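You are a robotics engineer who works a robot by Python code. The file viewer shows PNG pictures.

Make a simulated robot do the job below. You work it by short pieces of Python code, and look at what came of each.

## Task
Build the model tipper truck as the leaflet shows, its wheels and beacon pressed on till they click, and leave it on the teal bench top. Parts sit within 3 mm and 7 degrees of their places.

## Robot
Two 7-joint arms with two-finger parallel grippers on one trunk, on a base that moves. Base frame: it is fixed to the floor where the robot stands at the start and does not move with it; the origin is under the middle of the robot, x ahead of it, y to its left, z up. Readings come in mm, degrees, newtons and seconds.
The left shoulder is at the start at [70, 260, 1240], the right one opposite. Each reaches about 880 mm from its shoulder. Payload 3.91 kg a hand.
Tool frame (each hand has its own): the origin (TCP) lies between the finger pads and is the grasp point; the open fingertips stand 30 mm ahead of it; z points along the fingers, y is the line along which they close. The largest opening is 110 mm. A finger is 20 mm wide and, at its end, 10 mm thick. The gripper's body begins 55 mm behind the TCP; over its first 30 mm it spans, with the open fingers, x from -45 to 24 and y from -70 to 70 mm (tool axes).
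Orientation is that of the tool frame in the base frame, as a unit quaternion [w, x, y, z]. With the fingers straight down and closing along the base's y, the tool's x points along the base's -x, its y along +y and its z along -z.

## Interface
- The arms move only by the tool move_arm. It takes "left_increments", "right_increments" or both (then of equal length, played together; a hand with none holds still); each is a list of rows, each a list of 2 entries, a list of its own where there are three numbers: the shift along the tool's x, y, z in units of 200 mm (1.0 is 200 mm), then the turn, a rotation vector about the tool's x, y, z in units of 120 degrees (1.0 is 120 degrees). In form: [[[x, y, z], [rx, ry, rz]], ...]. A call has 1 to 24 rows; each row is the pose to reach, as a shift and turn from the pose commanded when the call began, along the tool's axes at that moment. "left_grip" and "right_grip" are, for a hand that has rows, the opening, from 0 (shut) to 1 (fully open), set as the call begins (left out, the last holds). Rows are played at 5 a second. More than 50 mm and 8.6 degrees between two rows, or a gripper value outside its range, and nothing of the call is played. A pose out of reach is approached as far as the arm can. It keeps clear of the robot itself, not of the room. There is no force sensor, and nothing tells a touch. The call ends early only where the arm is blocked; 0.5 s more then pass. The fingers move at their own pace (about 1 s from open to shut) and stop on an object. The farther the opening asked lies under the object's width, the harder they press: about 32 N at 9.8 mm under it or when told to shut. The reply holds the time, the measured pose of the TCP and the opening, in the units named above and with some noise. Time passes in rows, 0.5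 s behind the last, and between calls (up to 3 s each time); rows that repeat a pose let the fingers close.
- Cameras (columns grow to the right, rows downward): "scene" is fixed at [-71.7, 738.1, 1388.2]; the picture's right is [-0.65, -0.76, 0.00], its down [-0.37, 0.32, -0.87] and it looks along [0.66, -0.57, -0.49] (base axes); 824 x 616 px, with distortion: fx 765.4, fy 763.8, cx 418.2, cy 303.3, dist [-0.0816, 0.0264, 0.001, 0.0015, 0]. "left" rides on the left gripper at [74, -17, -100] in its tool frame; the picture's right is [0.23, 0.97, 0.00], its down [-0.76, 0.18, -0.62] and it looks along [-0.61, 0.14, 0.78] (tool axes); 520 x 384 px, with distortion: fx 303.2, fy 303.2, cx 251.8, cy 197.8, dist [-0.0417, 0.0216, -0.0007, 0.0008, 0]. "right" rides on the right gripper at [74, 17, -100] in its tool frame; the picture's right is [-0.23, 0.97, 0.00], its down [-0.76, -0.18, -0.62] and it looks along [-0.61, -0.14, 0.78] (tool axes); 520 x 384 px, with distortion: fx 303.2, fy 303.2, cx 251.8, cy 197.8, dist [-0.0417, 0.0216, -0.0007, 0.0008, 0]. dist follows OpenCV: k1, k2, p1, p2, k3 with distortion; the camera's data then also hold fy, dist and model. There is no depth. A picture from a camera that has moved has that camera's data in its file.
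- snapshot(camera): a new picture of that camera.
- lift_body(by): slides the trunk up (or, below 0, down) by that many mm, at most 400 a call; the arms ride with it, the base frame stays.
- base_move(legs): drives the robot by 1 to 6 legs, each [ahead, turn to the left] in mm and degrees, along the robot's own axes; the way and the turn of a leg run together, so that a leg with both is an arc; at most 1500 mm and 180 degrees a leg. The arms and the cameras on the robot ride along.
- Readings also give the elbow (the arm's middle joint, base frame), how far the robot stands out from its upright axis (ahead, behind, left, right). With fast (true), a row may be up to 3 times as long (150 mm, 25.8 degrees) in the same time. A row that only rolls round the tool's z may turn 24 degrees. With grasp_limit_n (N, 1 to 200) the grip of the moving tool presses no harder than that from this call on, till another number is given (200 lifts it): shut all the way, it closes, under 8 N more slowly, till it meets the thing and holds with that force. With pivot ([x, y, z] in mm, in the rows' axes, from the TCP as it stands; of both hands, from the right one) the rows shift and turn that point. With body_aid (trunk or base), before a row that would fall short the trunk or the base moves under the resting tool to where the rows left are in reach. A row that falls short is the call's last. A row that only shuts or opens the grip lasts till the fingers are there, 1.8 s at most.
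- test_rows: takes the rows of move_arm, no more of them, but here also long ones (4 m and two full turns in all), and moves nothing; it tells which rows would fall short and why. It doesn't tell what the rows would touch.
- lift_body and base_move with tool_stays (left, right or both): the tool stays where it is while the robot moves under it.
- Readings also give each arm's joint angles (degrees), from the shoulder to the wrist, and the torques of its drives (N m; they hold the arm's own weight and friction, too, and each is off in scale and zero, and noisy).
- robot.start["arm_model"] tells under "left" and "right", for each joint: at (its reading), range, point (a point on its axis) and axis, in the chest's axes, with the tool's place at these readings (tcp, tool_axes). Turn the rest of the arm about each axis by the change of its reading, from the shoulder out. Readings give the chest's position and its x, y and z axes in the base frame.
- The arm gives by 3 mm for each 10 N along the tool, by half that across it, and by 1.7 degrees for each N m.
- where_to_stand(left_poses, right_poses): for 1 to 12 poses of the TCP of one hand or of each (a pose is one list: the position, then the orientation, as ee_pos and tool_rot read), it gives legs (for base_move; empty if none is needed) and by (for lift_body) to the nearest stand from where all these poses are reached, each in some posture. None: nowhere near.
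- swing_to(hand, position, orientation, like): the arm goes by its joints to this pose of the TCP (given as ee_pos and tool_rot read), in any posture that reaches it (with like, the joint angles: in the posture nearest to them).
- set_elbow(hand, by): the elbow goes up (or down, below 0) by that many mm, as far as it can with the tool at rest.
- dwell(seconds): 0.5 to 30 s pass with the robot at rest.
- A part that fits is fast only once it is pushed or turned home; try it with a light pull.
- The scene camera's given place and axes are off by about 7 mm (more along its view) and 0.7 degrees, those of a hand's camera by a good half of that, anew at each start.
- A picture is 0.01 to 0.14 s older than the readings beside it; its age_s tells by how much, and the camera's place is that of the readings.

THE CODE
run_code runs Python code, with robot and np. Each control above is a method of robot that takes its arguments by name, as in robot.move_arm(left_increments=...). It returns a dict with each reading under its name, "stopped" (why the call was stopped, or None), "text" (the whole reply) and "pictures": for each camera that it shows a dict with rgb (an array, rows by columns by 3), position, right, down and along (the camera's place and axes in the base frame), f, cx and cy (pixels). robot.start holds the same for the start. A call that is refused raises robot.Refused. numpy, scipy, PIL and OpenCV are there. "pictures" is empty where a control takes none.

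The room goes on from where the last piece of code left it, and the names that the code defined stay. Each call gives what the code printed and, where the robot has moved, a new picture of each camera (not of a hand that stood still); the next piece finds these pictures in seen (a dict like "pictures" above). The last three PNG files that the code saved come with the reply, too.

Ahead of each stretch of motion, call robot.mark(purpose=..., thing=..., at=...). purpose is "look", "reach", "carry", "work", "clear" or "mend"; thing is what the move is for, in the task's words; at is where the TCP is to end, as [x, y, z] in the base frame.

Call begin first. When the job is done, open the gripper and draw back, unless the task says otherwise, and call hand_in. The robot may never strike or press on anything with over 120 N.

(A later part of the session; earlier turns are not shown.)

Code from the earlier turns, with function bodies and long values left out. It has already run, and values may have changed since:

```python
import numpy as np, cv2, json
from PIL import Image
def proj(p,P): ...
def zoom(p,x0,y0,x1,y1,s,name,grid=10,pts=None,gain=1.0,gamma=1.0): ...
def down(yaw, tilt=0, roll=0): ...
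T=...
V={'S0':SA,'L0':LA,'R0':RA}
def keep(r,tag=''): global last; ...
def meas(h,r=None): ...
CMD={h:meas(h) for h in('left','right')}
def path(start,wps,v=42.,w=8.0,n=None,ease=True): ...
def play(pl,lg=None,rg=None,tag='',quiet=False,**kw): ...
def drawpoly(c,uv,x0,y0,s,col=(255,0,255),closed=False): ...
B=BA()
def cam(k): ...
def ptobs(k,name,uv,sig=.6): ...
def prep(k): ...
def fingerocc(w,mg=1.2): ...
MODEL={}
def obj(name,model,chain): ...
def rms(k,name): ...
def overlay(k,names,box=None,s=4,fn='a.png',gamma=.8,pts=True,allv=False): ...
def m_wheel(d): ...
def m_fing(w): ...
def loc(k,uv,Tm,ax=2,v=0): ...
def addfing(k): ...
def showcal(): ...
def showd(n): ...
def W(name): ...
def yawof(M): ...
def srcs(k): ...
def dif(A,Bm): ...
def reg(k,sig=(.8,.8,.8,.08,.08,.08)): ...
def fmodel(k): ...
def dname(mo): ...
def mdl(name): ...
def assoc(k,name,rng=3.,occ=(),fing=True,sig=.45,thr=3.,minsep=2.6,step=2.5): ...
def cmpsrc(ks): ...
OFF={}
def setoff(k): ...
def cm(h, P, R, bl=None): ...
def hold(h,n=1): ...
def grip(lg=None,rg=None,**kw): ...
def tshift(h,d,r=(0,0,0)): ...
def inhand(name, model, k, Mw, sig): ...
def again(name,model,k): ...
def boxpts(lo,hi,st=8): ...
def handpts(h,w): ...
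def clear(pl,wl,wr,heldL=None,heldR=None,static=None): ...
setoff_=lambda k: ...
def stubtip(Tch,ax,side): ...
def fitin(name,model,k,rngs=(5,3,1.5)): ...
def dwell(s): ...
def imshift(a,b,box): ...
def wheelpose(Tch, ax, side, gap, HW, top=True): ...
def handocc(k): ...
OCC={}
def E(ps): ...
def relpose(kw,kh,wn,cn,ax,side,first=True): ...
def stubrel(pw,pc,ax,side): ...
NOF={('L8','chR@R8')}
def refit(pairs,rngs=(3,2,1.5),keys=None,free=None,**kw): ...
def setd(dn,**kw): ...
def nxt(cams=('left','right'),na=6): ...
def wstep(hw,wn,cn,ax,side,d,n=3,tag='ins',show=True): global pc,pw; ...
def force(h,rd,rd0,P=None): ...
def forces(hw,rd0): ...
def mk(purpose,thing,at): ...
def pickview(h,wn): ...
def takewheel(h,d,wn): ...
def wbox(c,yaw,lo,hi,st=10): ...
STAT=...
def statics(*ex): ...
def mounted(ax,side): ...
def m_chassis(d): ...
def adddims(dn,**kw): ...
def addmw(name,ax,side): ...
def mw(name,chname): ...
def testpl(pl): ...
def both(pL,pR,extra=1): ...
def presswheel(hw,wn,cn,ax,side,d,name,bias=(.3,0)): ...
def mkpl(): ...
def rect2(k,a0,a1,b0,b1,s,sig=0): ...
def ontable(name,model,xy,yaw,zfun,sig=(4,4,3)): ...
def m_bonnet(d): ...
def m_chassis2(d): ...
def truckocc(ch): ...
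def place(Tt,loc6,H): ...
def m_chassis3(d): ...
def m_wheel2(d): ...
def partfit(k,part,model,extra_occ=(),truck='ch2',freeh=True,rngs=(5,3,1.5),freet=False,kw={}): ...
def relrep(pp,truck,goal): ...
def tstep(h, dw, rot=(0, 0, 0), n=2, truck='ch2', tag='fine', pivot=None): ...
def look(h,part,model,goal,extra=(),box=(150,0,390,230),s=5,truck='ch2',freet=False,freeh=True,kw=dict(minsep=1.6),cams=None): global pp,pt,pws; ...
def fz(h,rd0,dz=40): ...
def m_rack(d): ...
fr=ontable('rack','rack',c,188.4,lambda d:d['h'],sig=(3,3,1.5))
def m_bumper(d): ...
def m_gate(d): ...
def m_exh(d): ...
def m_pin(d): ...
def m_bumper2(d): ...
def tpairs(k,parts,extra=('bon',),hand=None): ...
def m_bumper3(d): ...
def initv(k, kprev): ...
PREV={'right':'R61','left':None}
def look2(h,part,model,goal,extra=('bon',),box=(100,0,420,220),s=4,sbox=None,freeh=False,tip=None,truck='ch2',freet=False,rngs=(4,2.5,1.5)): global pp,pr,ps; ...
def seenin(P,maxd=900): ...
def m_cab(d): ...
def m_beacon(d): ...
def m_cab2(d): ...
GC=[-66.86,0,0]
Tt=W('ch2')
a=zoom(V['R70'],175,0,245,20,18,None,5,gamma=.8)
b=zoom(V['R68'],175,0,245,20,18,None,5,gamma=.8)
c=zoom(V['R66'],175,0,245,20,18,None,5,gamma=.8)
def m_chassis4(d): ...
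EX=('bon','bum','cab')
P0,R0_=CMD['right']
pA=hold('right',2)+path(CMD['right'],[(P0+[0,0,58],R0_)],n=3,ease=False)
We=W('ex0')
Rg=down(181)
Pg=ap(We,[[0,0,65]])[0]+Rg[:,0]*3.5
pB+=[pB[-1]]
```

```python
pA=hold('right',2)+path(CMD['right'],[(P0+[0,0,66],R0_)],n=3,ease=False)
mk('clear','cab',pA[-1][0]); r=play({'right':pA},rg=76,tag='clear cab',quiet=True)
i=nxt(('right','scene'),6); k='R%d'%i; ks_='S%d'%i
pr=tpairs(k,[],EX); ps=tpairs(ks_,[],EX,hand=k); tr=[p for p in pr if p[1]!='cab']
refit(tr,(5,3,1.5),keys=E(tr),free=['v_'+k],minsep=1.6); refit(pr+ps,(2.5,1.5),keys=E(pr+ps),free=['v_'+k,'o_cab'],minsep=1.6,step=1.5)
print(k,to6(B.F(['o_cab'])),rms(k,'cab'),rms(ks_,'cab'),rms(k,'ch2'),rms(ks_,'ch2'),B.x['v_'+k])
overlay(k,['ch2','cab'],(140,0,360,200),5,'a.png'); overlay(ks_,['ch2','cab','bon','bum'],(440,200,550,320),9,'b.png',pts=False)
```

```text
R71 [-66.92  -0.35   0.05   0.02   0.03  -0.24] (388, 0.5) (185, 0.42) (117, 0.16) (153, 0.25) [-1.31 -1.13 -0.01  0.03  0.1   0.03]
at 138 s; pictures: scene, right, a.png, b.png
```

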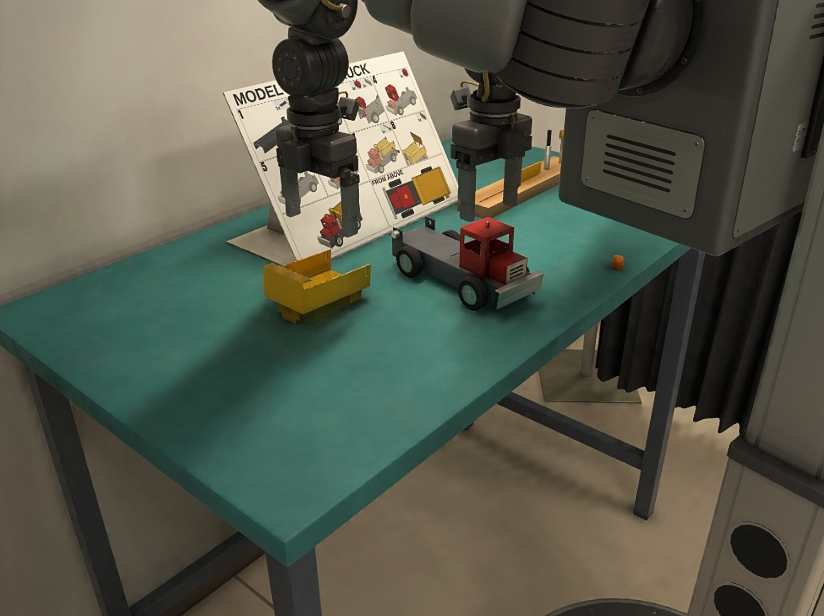

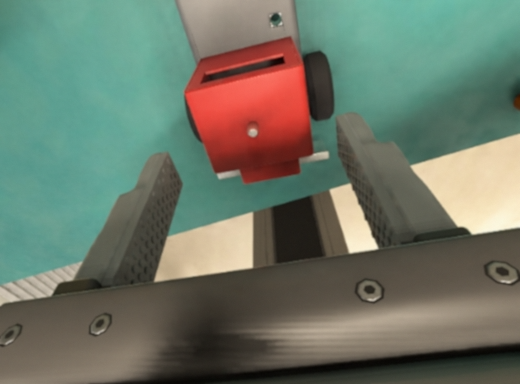

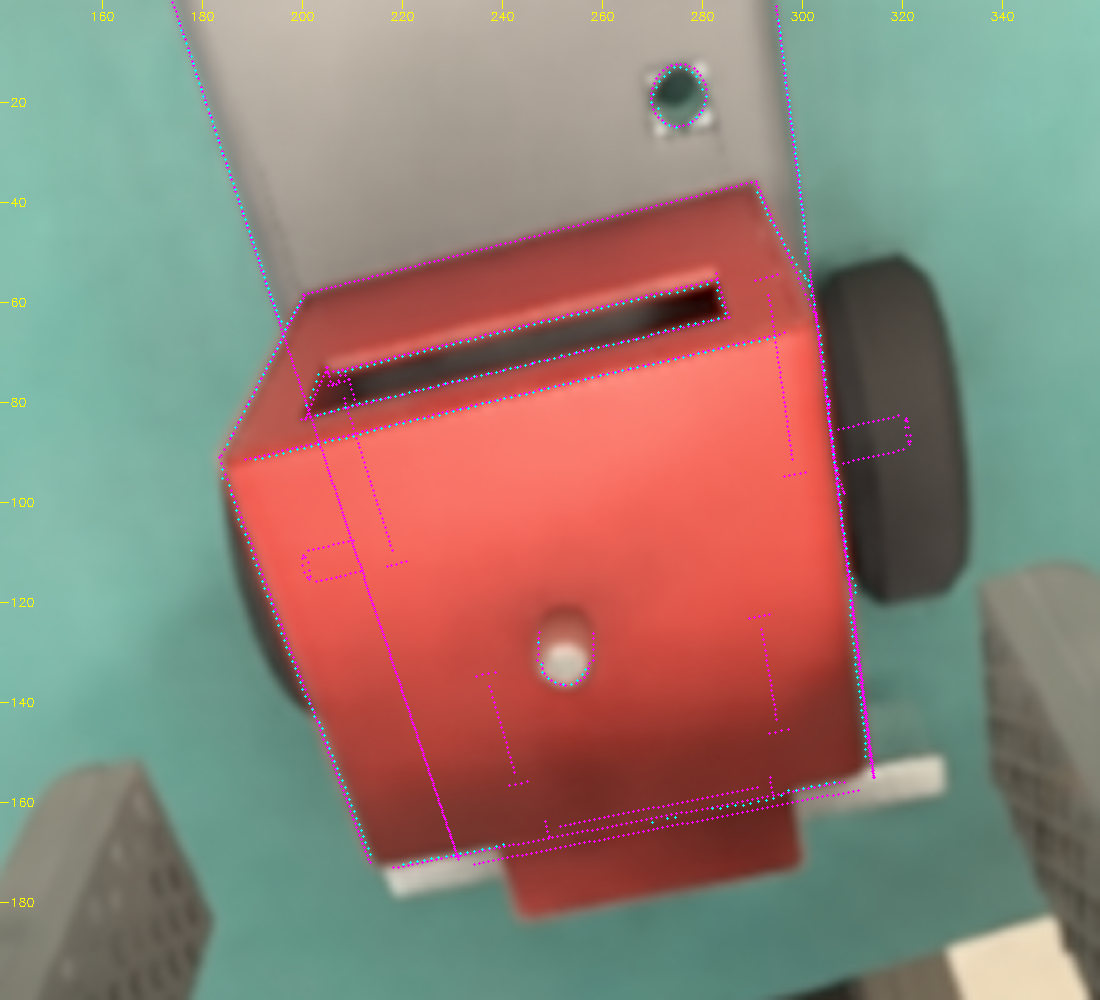

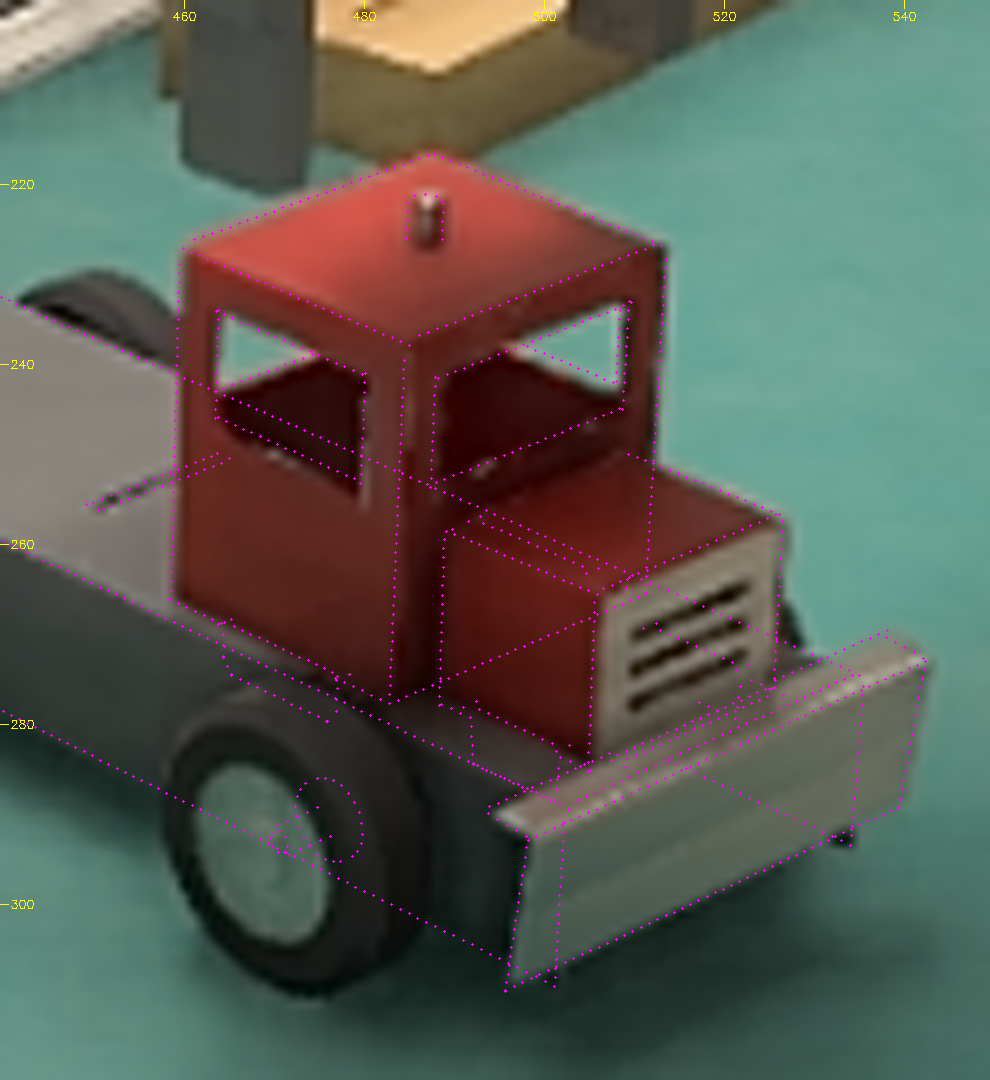

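```python
pB=path(CMD['right'],[cm('right',Pg+[-10,14,66],Rg,8),cm('right',Pg+[0,0,52],Rg)],v=42,w=8); pB+=path(pB[-1],[cm('right',Pg,Rg)],v=22); pB+=[pB[-1]]
mk('reach','exhaust',Pg); r=play({'right':pB},rg=36,tag='reach exhaust')
i=nxt(('right',),8); k='R%d'%i
RP2=['rack','ga0','ex0','pi0']; prs=[(k,n) for n in RP2]
for _,n in prs: OCC[(k,n)]=[q for q in RP2 if q!=n]
refit(prs[:2],(5,3,1.5),keys=E(prs[:2]),free=['v_'+k],minsep=1.8)
print(k,'exhaust in tool',to6(inv(B.F(['v_'+k]))@W('ex0')),[rms(*p) for p in prs],B.x['v_'+k])
overlay(k,RP2,(0,0,520,280),3,'a.png',pts=False)
```

```text
right pos [ 881.9 -457.7  949. ] err(tool) [-0.83  0.42 -0.19] rot [ 0.11  0.12 -0.15] grip 36.0 q [87.6, 23.4, -133.8, 31.1, -60.7, 35.7, -73.0]
t 142.1 stopped None chest [222.6, -0.7, 1312.9]
R72 exhaust in tool [  -1.93    0.08   65.25  -11.4  -179.47    0.55] [(433, 0.19), (51, 0.2), None, None] [-0.8  -0.31  0.6  -0.    0.02  0.02]
at 142 s; pictures: scene, right, a.png
```

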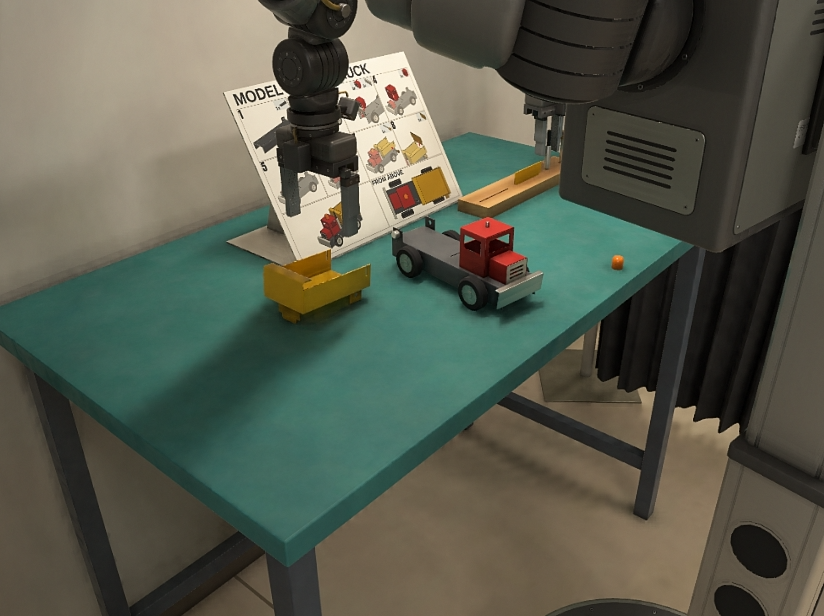

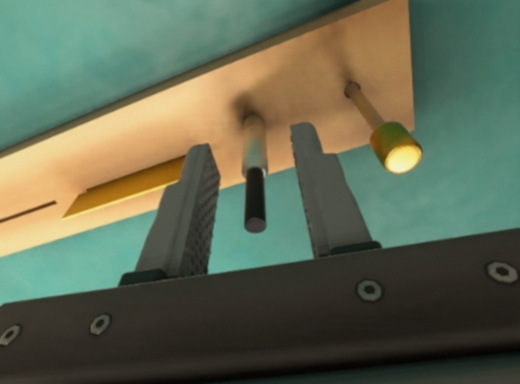

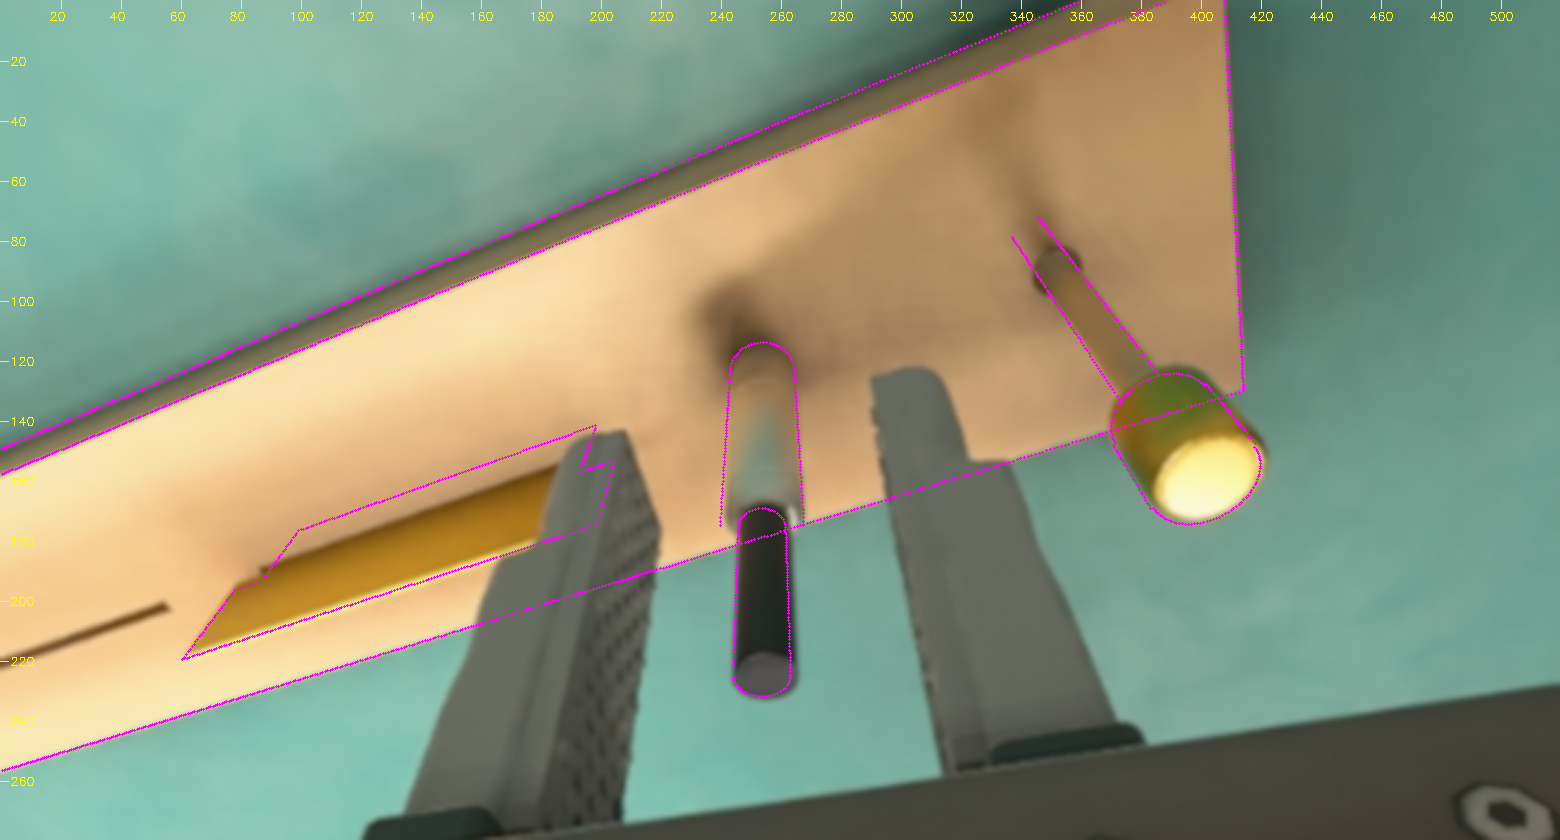

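```python
prs=[(k_,n) for k_ in('S0','R2','R72') for n in RP2]+[(k_,n) for k_ in('R43','R52','R54','R55') for n in('rack','ga0')]
fre=fr+['ga0','ex0','pi0','d_gate','d_exh','d_pin']+['v_'+k_ for k_ in('R2','R43','R52','R54','R55','R72')]
refit(prs,(3,2,1.5),keys=E(prs)+['rack_on'],free=fre,minsep=1.8,step=1.5)
for n in RP2: print(n,W(n)[:3,3],B.x[n][3:],B.sd(n),[rms(k_,n) for k_ in('S0','R2','R72')])
for m_ in('rack','gate','exh','pin'): showd('d_'+m_)
H=inv(B.F(['v_R72']))@W('ex0'); print(H[:3,3],H[:3,2])
overlay('R72',RP2,(220,60,440,250),6,'a.png',pts=False)
r=play({'right':[tshift('right',[2.2,0,0])]},quiet=True,tag='reach exhaust')
rd0=dict(last)
r=play({'right':hold('right',3)},rg=0,tag='grip exhaust'); print(force('right',last,rd0))
i=nxt(('right',),8); kg='R%d'%i
H[0,3]-=2.2; H[1,3]=0
B.frame('h_exh',H,[1.5,.4,1.,1,1.5,0]); p=fitin('exh','exh',kg,(4,2,1.5)); print(B.F(['h_exh'])[:3,2],B.sd('h_exh'))
overlay(kg,[p[1]],(190,80,320,250),7,'b.png')
```

```text
rack [ 866.76 -373.56  884.03] [0.   0.   0.21] [0.18 0.25 0.   0.   0.   0.04] [(240, 0.14), (367, 0.21), (719, 0.09)]
ga0 [ 862.75 -379.02  888.86] [-0.1   0.27  0.15] [0.23 0.31 0.54 0.22 0.46 0.13] [(27, 0.21), (48, 0.14), (83, 0.06)]
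ex0 [ 880.23 -457.84  884.31] [0.4  0.68 0.  ] [0.41 0.35 0.69 0.16 0.37 0.  ] [(50, 0.15), (41, 0.39), (154, 0.14)]
pi0 [ 887.86 -511.91  936.96] [-0.01  0.17  0.  ] [0.21 0.32 0.27 0.14 0.3  0.  ] [(39, 0.26), (37, 0.26), (151, 0.23)]
d_rack {'w': '70.09(0.10)', 'l': '340.17(0.35)', 'h': '23.61(0.13)'}
d_gate {'le': '47.30(0.21)', 'he': '21.36(0.52)', 'll': '41.45(0.43)', 'hl': '20.00(4.00)'}
d_exh {'r1': '5.88(0.04)', 'r2': '3.77(0.03)', 'h1': '50.23(0.76)', 'h2': '81.47(0.74)', 'h0': '12.00(4.00)', 'r0': '2.80(0.40)'}
d_pin {'rh': '6.84(0.03)', 'hh': '14.88(0.17)', 'r': '2.92(0.03)', 'L': '80.00(5.00)'}
[-1.71  0.47 65.72] [-0.01 -0.01 -1.  ]
right pos [ 885.6 -457.4  947.5] err(tool) [0.67 0.18 1.31] rot [ 0.11  0.12 -0.15] grip 10.6 q [87.2, 22.4, -135.4, 29.1, -60.1, 37.7, -73.0]
t 143.9 stopped None chest [222.9, -0.3, 1312.9]
[-0.3  -0.2   0.73]
R73 exh in tool [-4.58  0.01 65.47] rot [-0.37 -0.19  0.  ] (25, 0.34)
[-0.01 -0.   -1.  ] [0.36 0.18 0.82 0.28 0.39 0.  ]
at 144 s; pictures: scene, right, a.png, b.png
```

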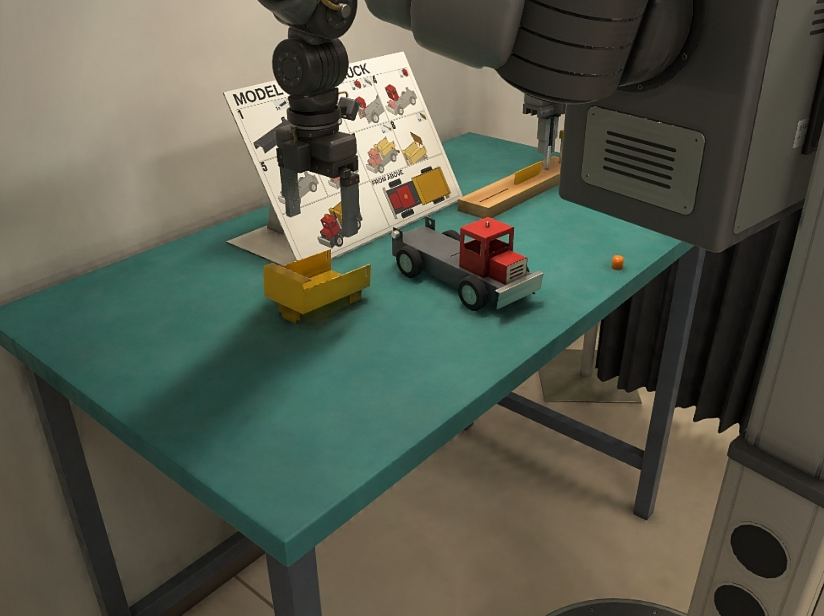

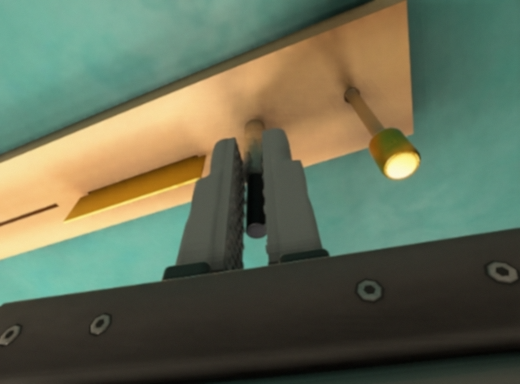

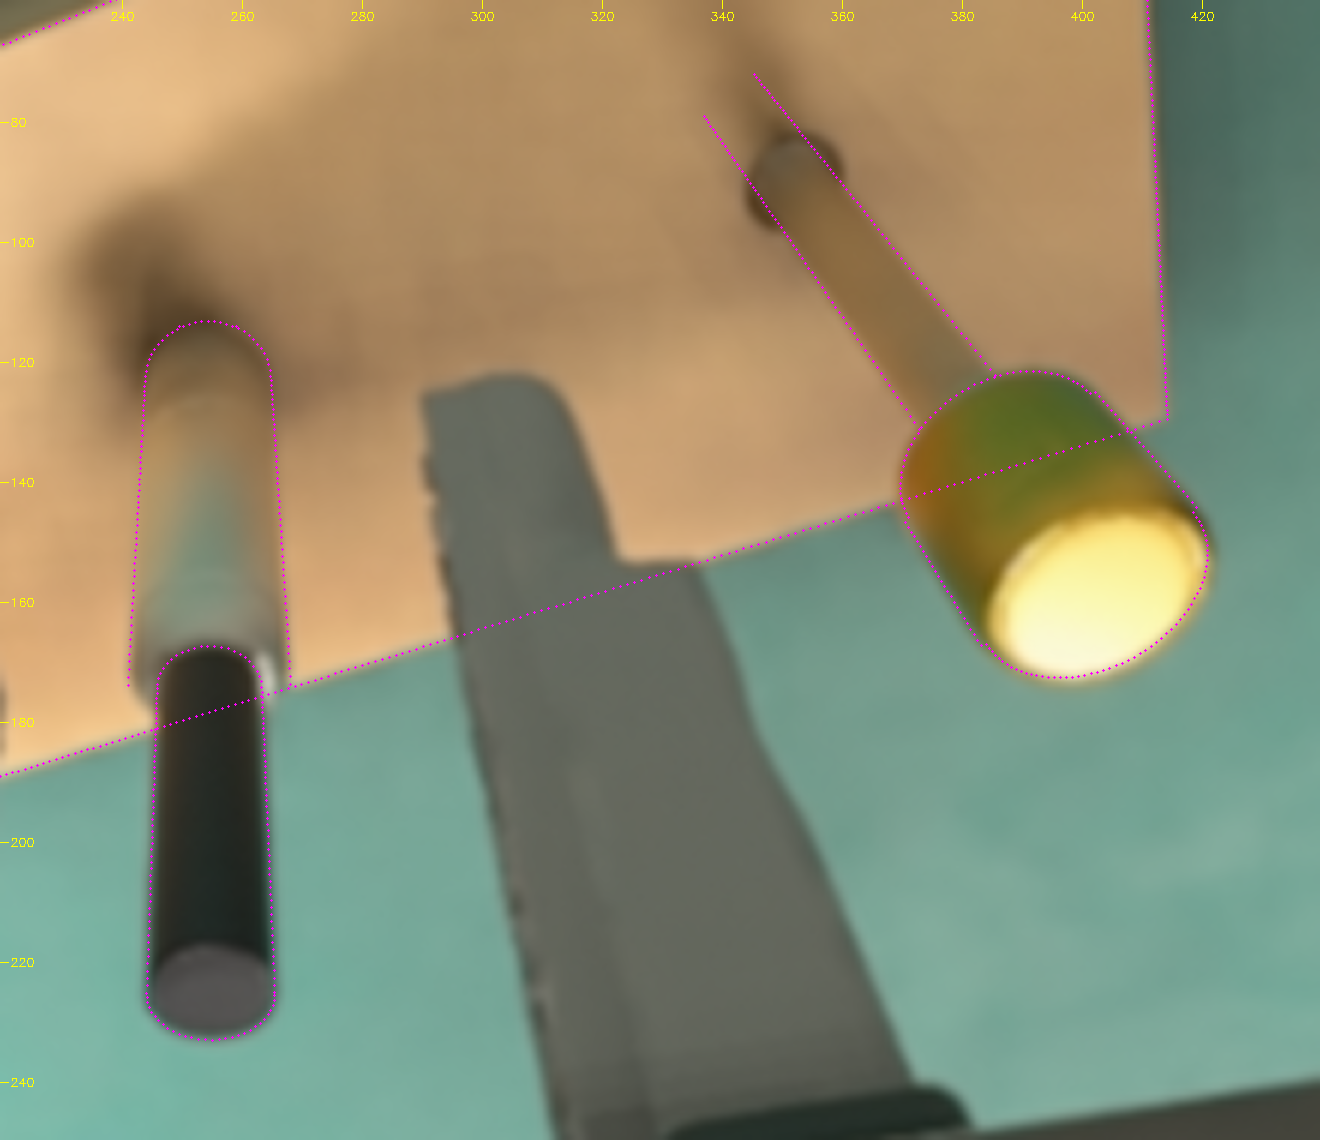

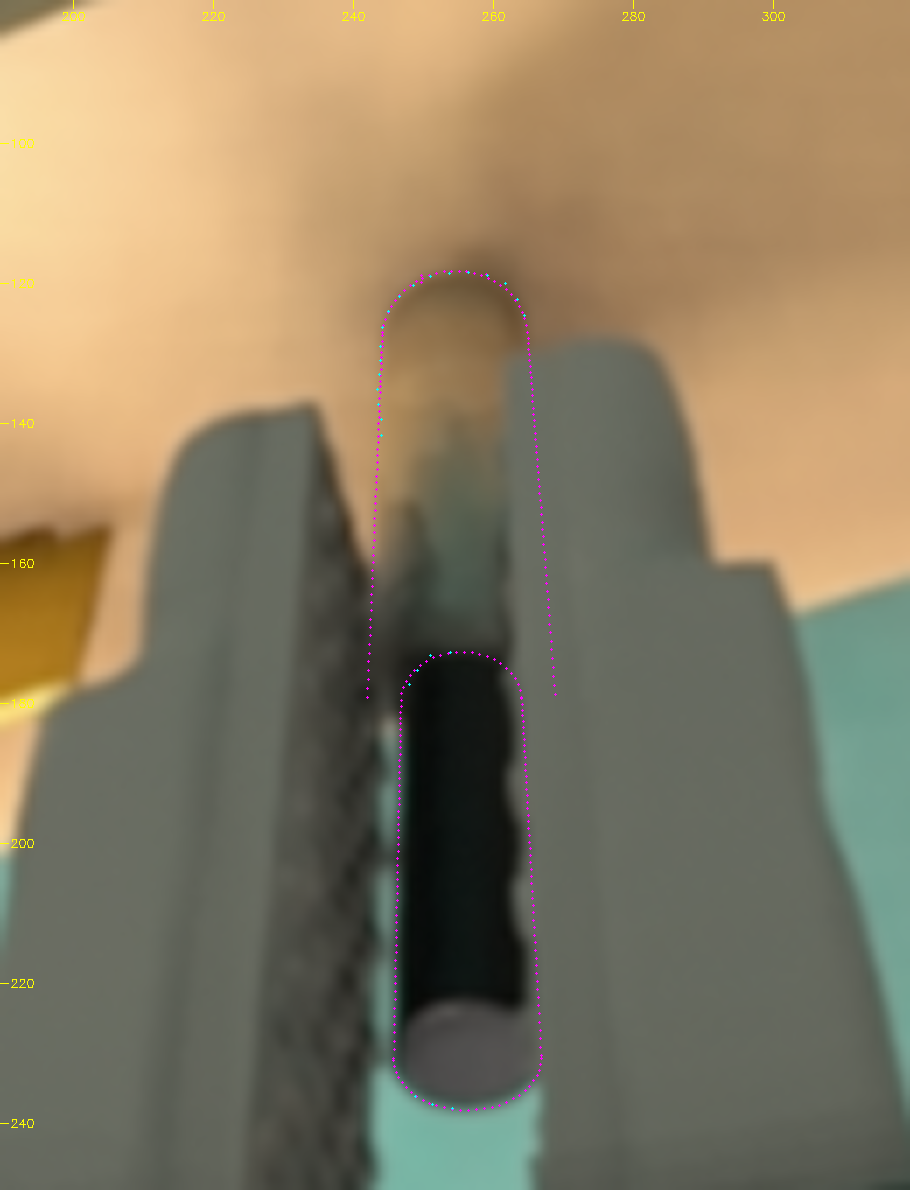

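```python
k='R73'; prs=[(k,n) for n in('rack','ga0','pi0')]
for _,n in prs: OCC[(k,n)]=[q for q in RP2 if q!=n]
refit(prs,(4,2,1.5),keys=E(prs),free=['v_'+k],minsep=1.8,step=1.5); H2=inv(B.F(['v_'+k]))@W('ex0'); print(H2[:3,3],H2[:3,2])
He=B.F(['h_exh']); ax=He[:3,2]; print(He[:3,3],ax)
# frame of the exhaust with its x along the tool's -x (it is round)
def axframe(P,ax,xr):
    z=ax/np.linalg.norm(ax); x=np.array(xr,float)-z*(z@xr); x/=np.linalg.norm(x); return T(P,np.c_[x,np.cross(z,x),z])
He=axframe((He[:3,3]*[1,1,1]+[H2[0,3],He[1,3],H2[2,3]])/2,ax,np.array([-1.,0,0]))
B.frame('h_exh',He,[.5,.3,.5,.5,.7,0]); GE=[-103.1,21.9,0]
OFF['right']=np.array([0.5,.3,1.,0,0,0]); Ph,Rh=place(W('ch2'),[GE[0]-.5,GE[1],30],He); print(Ph)
P0,R0_=CMD['right']
p1=path(CMD['right'],[(P0+[0,0,26],R0_)],n=3,ease=False)
p2=path(p1[-1],[(P0+[-4,2,70],R0_,20),cm('right',Ph+[14,-22,12],Rh,8),cm('right',Ph,Rh)],v=38,w=8)
pl={'right':p1+p2+[p2[-1]]}; print(np.array([p[0] for p in pl['right']]).round(0).T); testpl(pl)
helde=ap(He,np.vstack([boxpts([-6,-6,0],[6,6,51],3),boxpts([-3,-3,-20],[3,3,0],3)]))
clear(pl,104,11,heldR=helde,static=statics('exh','rack'))
```

```text
[-4.25  0.15 65.62] [-0.01 -0.01 -1.  ]
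[-4.58  0.01 65.47] [-0.01 -0.   -1.  ]
[ 652.69  -22.18 1001.26]
[[ 885.  885.  885.  883.  871.  854.  836.  819.  801.  783.  766.  748.  731.  713.  696.  678.  660.  652.  652.]
 [-457. -457. -457. -456. -436. -403. -369. -336. -302. -269. -235. -202. -168. -135. -101.  -68.  -36.  -22.  -22.]
 [ 957.  966.  975.  995. 1019. 1018. 1017. 1017. 1016. 1016. 1015. 1015. 1014. 1014. 1013. 1013. 1007. 1000. 1000.]]
19 rows: every row is in reach
LR gap / height L / height R / static L,R
[[489 488 487 485 463 427 392 357 323 289 255 222 188 155 126 101  85  80  80]
 [122 122 122 122 122 122 122 122 122 122 122 122 122 122 122 122 122 122 122]
 [ 12  20  29  50  73  72  72  71  71  70  69  69  68  68  67  67  62  54  54]
 [ 44  44  44  44  44  44  44  44  44  44  44  44  44  44  44  44  44  44  44]
 [ 23  25  26  28  24  25  33  43  65  97 132 149 115  83  56  37  14   5   5]]
at 144 s; pictures: scene
```

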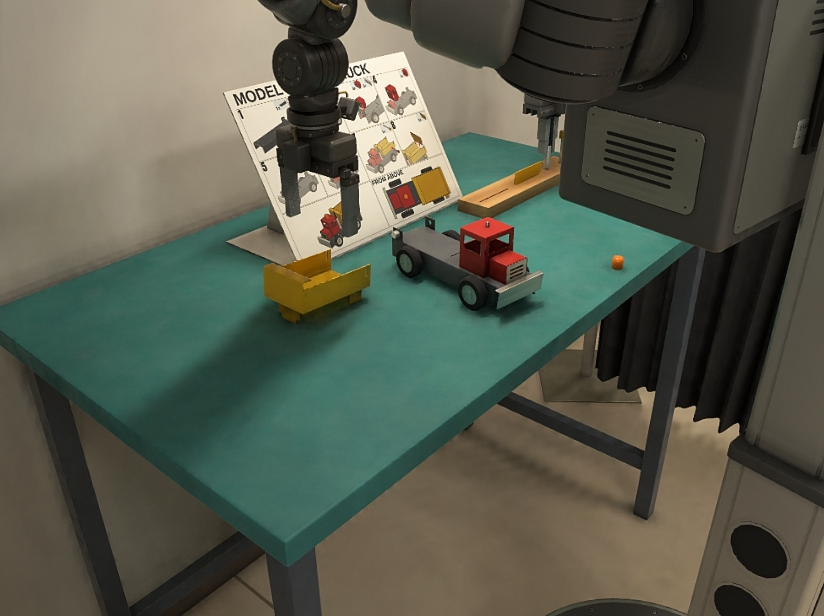

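```python
Ph,Rh=place(W('ch2'),[GE[0]-1.5,GE[1],30],He)
p2=path(p1[-1],[(P0+[-4,2,70],R0_,20),cm('right',Ph+[12,-20,12],Rh,8),cm('right',Ph,Rh)],v=38,w=8)
pl={'right':p1+p2+[p2[-1]]}
mk('carry','exhaust',Ph+[-1.5,0,-30]); r=play(pl,tag='carry exhaust')
i=nxt(('right','scene'),8); k='R%d'%i; ks_='S%d'%i
pp=again('exh','exh',k); nb=pp[1]; pr=tpairs(k,[nb],EX); ps=tpairs(ks_,[nb],EX,hand=k); tr=[p for p in pr if p[1]!=nb]
refit(tr,(5,3,1.5),keys=E(tr),free=['v_'+k],minsep=1.6); relrep(pp,'ch2',GE); PREV['right']=k
a=zoom(V[k],215,70,295,170,8,None,10,gamma=.8); b=overlay(k,[nb,'ch2'],(215,70,295,170),8,None,pts=False); Image.fromarray(np.hstack([a,b])).save('a.png')
overlay(ks_,[nb,'ch2','cab'],(450,190,520,270),12,'b.png',pts=False)
```

```text
right pos [ 653.9  -20.3 1001.9] err(tool) [ 0.71 -2.17 -1.64] rot [0.15 0.04 0.12] grip 10.6 q [97.2, 1.5, -109.1, 105.7, -69.7, 2.2, 13.2]
t 148.1 stopped None chest [222.6, 1.0, 1310.4]
R74 part - goal (truck axes) [-2.55 -1.81 31.56 -0.16 -0.01 -0.22] tool move [-2.29  1.93 31.57] None (196, 0.29)
at 148 s; pictures: scene, right, a.png, b.png
```

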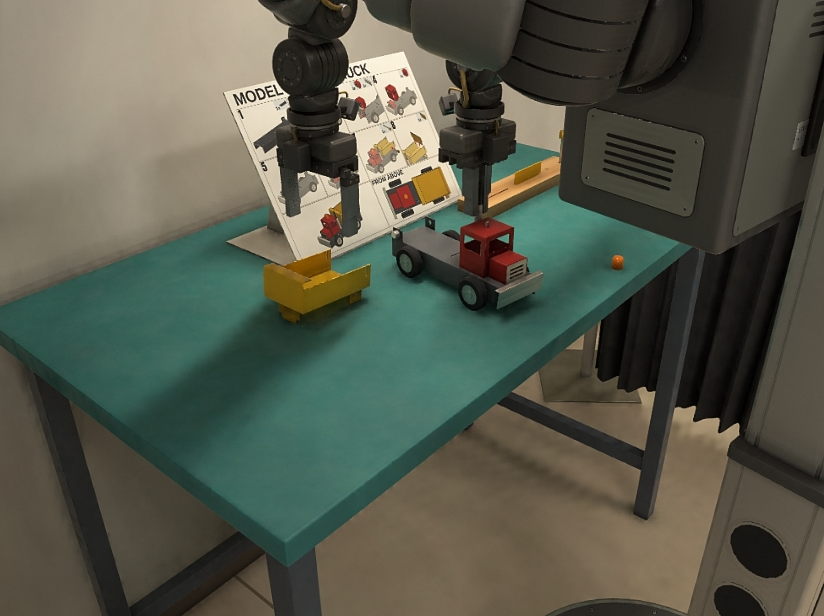

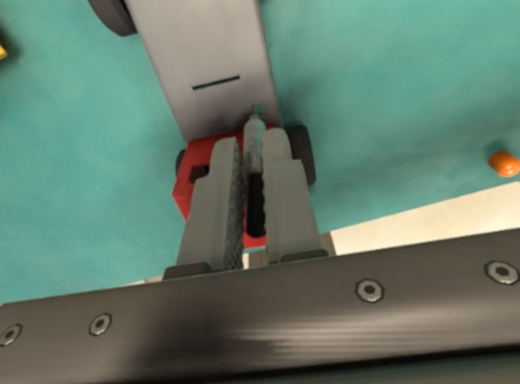

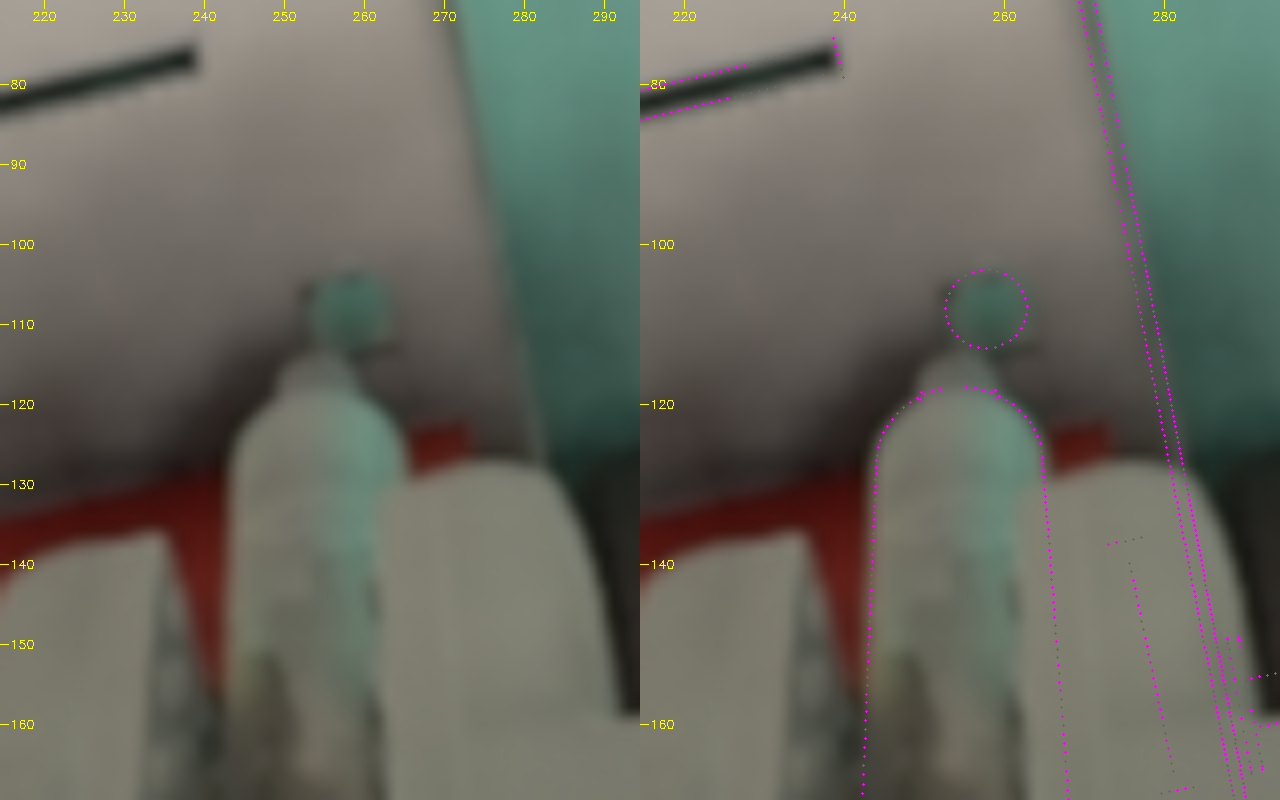

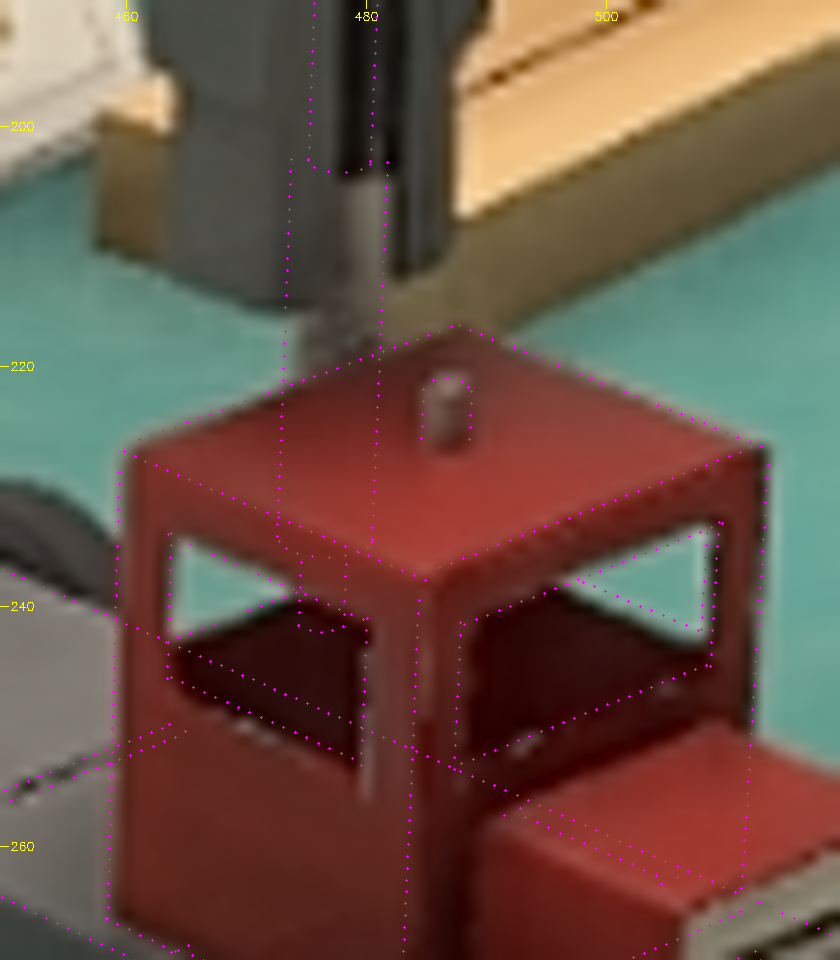

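```python
setd('d_exh',h0=(19,3),r0=(2.9,.2)); NOF.add(pp) if isinstance(NOF,set) else NOF.append(pp)
def m_exh2(d):
    m=m_exh(d); m.C[-1]=(np.array([0,0,-d['h0']]),2,d['r0']*.8,'e',1.,'near'); return m
MODEL['exh']=m_exh2
OCC[pp]=[ap(B.F(['v_'+k]),fingerocc(V[k]['rd']['right_grip_width'],0.).reshape(-1,3)).reshape(-1,3,3)]
for nme,v in(('r1',.05),('r2',.05),('h1',.05),('h2',.05)): setd('d_exh',**{nme:(B.d('d_exh')[nme],v)})
refit([pp],(2.5,1.5,1.5),keys=E([pp]),free=['h_exh','d_exh'],minsep=1.2,step=1.); showd('d_exh'); print(B.x['h_exh'],B.sd('h_exh'),rms(*pp))
e=relrep(pp,'ch2',GE); tipe=[[0,0,-B.d('d_exh')['h0']]]; print(ap(inv(W('ch2'))@W(nb),tipe))
overlay(k,[nb,'ch2'],(225,90,285,250),7,'a.png')
```

```text
d_exh {'r1': '5.97(0.04)', 'r2': '3.71(0.04)', 'h1': '50.23(0.05)', 'h2': '81.47(0.05)', 'h0': '19.00(3.00)', 'r0': '2.81(0.12)'}
[ 0.09 -0.18  0.16 -0.25 -0.18  0.  ] [0.2  0.08 0.41 0.08 0.22 0.  ] (134, 0.34)
R74 part - goal (truck axes) [-2.46 -1.98 31.72 -0.41 -0.2  -0.22] tool move [-2.2   2.11 31.73] (134, 0.34) (196, 0.29)
[[-105.5    19.78   12.72]]
at 148 s; pictures: a.png
```

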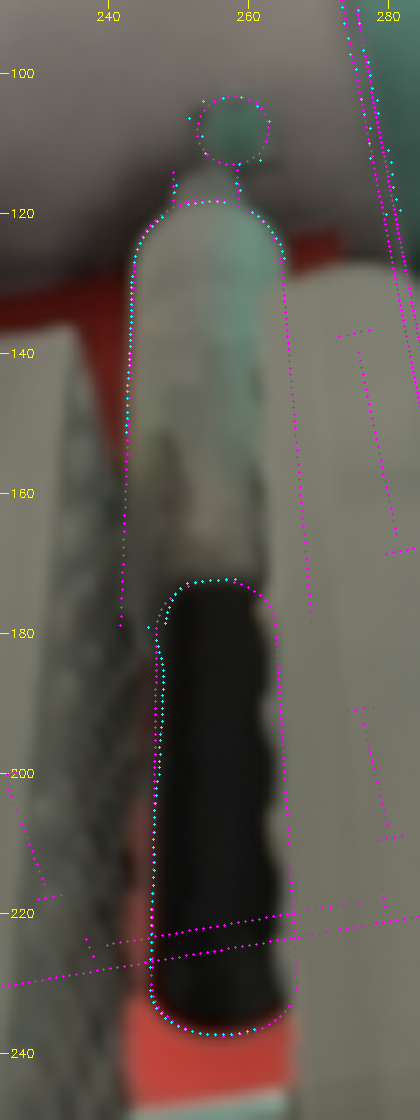

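```python
for h0 in(12,14,16,18):
    print(h0,[proj(cam(k),ap(W(nb),[[-rr,0,-h0]]))[0].round(1).tolist() for rr in(2.9,2.2,1.5)])
```

```text
12 [[252.9, 114.5], [253.2, 115.6], [253.4, 116.7]]
14 [[252.9, 113.1], [253.1, 114.2], [253.4, 115.3]]
16 [[252.9, 111.8], [253.1, 112.8], [253.4, 113.9]]
18 [[252.8, 110.4], [253.1, 111.5], [253.3, 112.6]]
at 148 s; pictures: none, as the robot has not moved
```

```python
setd('d_exh',h0=(15,.05)); tipe=[[0,0,-15]]
r=tstep('right',[2.1,1.7,-14.0],n=2)
e=look2('right','exh','exh',GE,extra=EX,box=(225,80,285,150),s=12,tip=tipe)
```

```text
R75 part - goal (truck axes) [ 0.19  0.62 17.66 -0.37 -0.27 -0.18] tool move [ 0.35 -0.57 17.66] (37, 0.28) (342, 0.34)
  scene rms None (154, 0.25)
  tip(s) in truck [[-102.84   22.42    2.66]]
  read-cmd [0.16 0.7  0.34] fit-cmd [1.09 1.06 2.49] grip 10.6
at 149 s; pictures: scene, right, a.png
```

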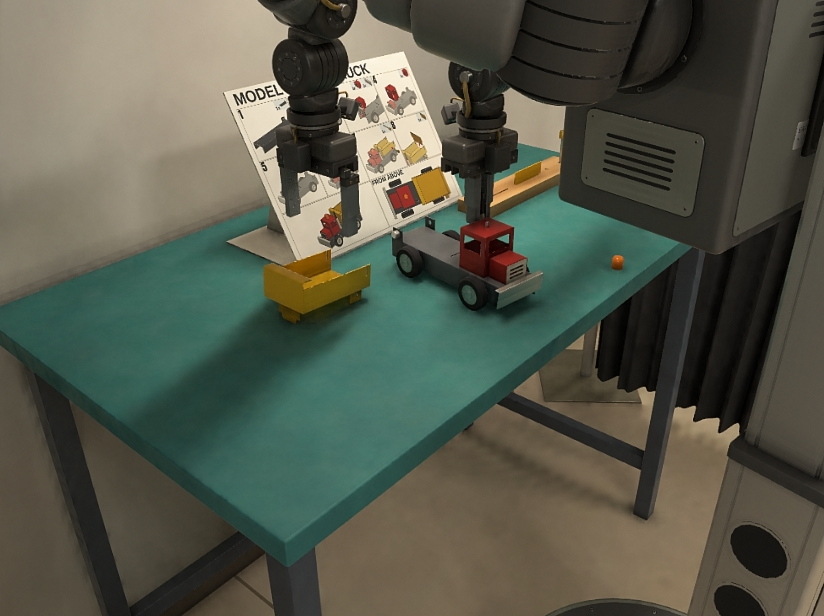

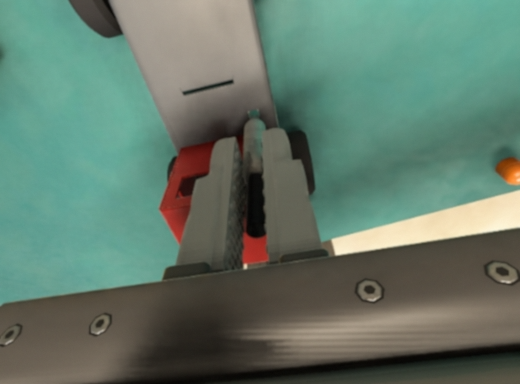

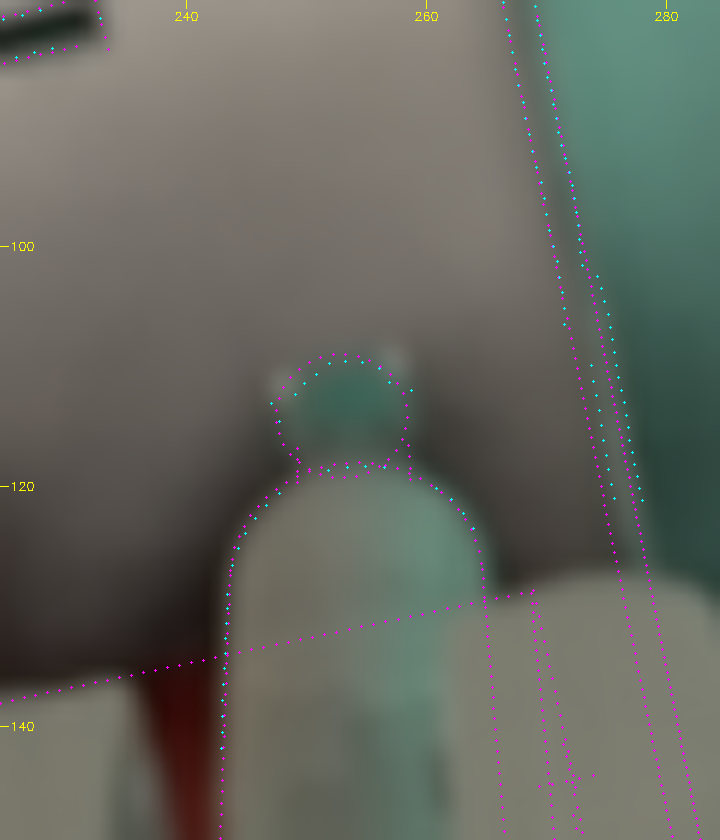

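```python
def Ft(h,rd0,dz=40): return W('ch2')[:3,:3].T@force(h,last,rd0,meas(h)[0]+CMD[h][1][:,2]*dz)
rd0=dict(last)
r=tstep('right',[-.15,-.25,-5.5],n=2); F=Ft('right',rd0,80); print(F)
e=look2('right','exh','exh',GE,extra=EX,box=None,tip=tipe)
if F[2]>-3 and e[2]<12.8:
    r=tstep('right',[-.3*e[0],-.3*e[1],-(e[2]-.3)],n=3); F=Ft('right',rd0,80); print(F)
    e=look2('right','exh','exh',GE,extra=EX,box=(195,60,315,180),s=8,tip=tipe)
```

```text
[ 1.44 -0.24  0.89]
R76 part - goal (truck axes) [ 0.05  0.18 11.07 -0.29 -0.13 -0.18] tool move [ 0.12 -0.16 11.07] (41, 0.35) (333, 0.38)
  scene rms None (155, 0.25)
  tip(s) in truck [[-103.02   22.     -3.93]]
  read-cmd [0.1  1.26 0.24] fit-cmd [0.92 1.33 1.41] grip 10.6
[ 0.99  0.92 -1.83]
R77 part - goal (truck axes) [-0.09  0.58  1.12 -0.42 -0.19 -0.16] tool move [-0.08 -0.58  1.12] (36, 0.3) (347, 0.35)
  scene rms None (155, 0.26)
  tip(s) in truck [[-103.14   22.37  -13.88]]
  read-cmd [ 0.75 -0.48  0.3 ] fit-cmd [1.11 0.74 2.22] grip 10.6
at 150 s; pictures: scene, right, a.png
```

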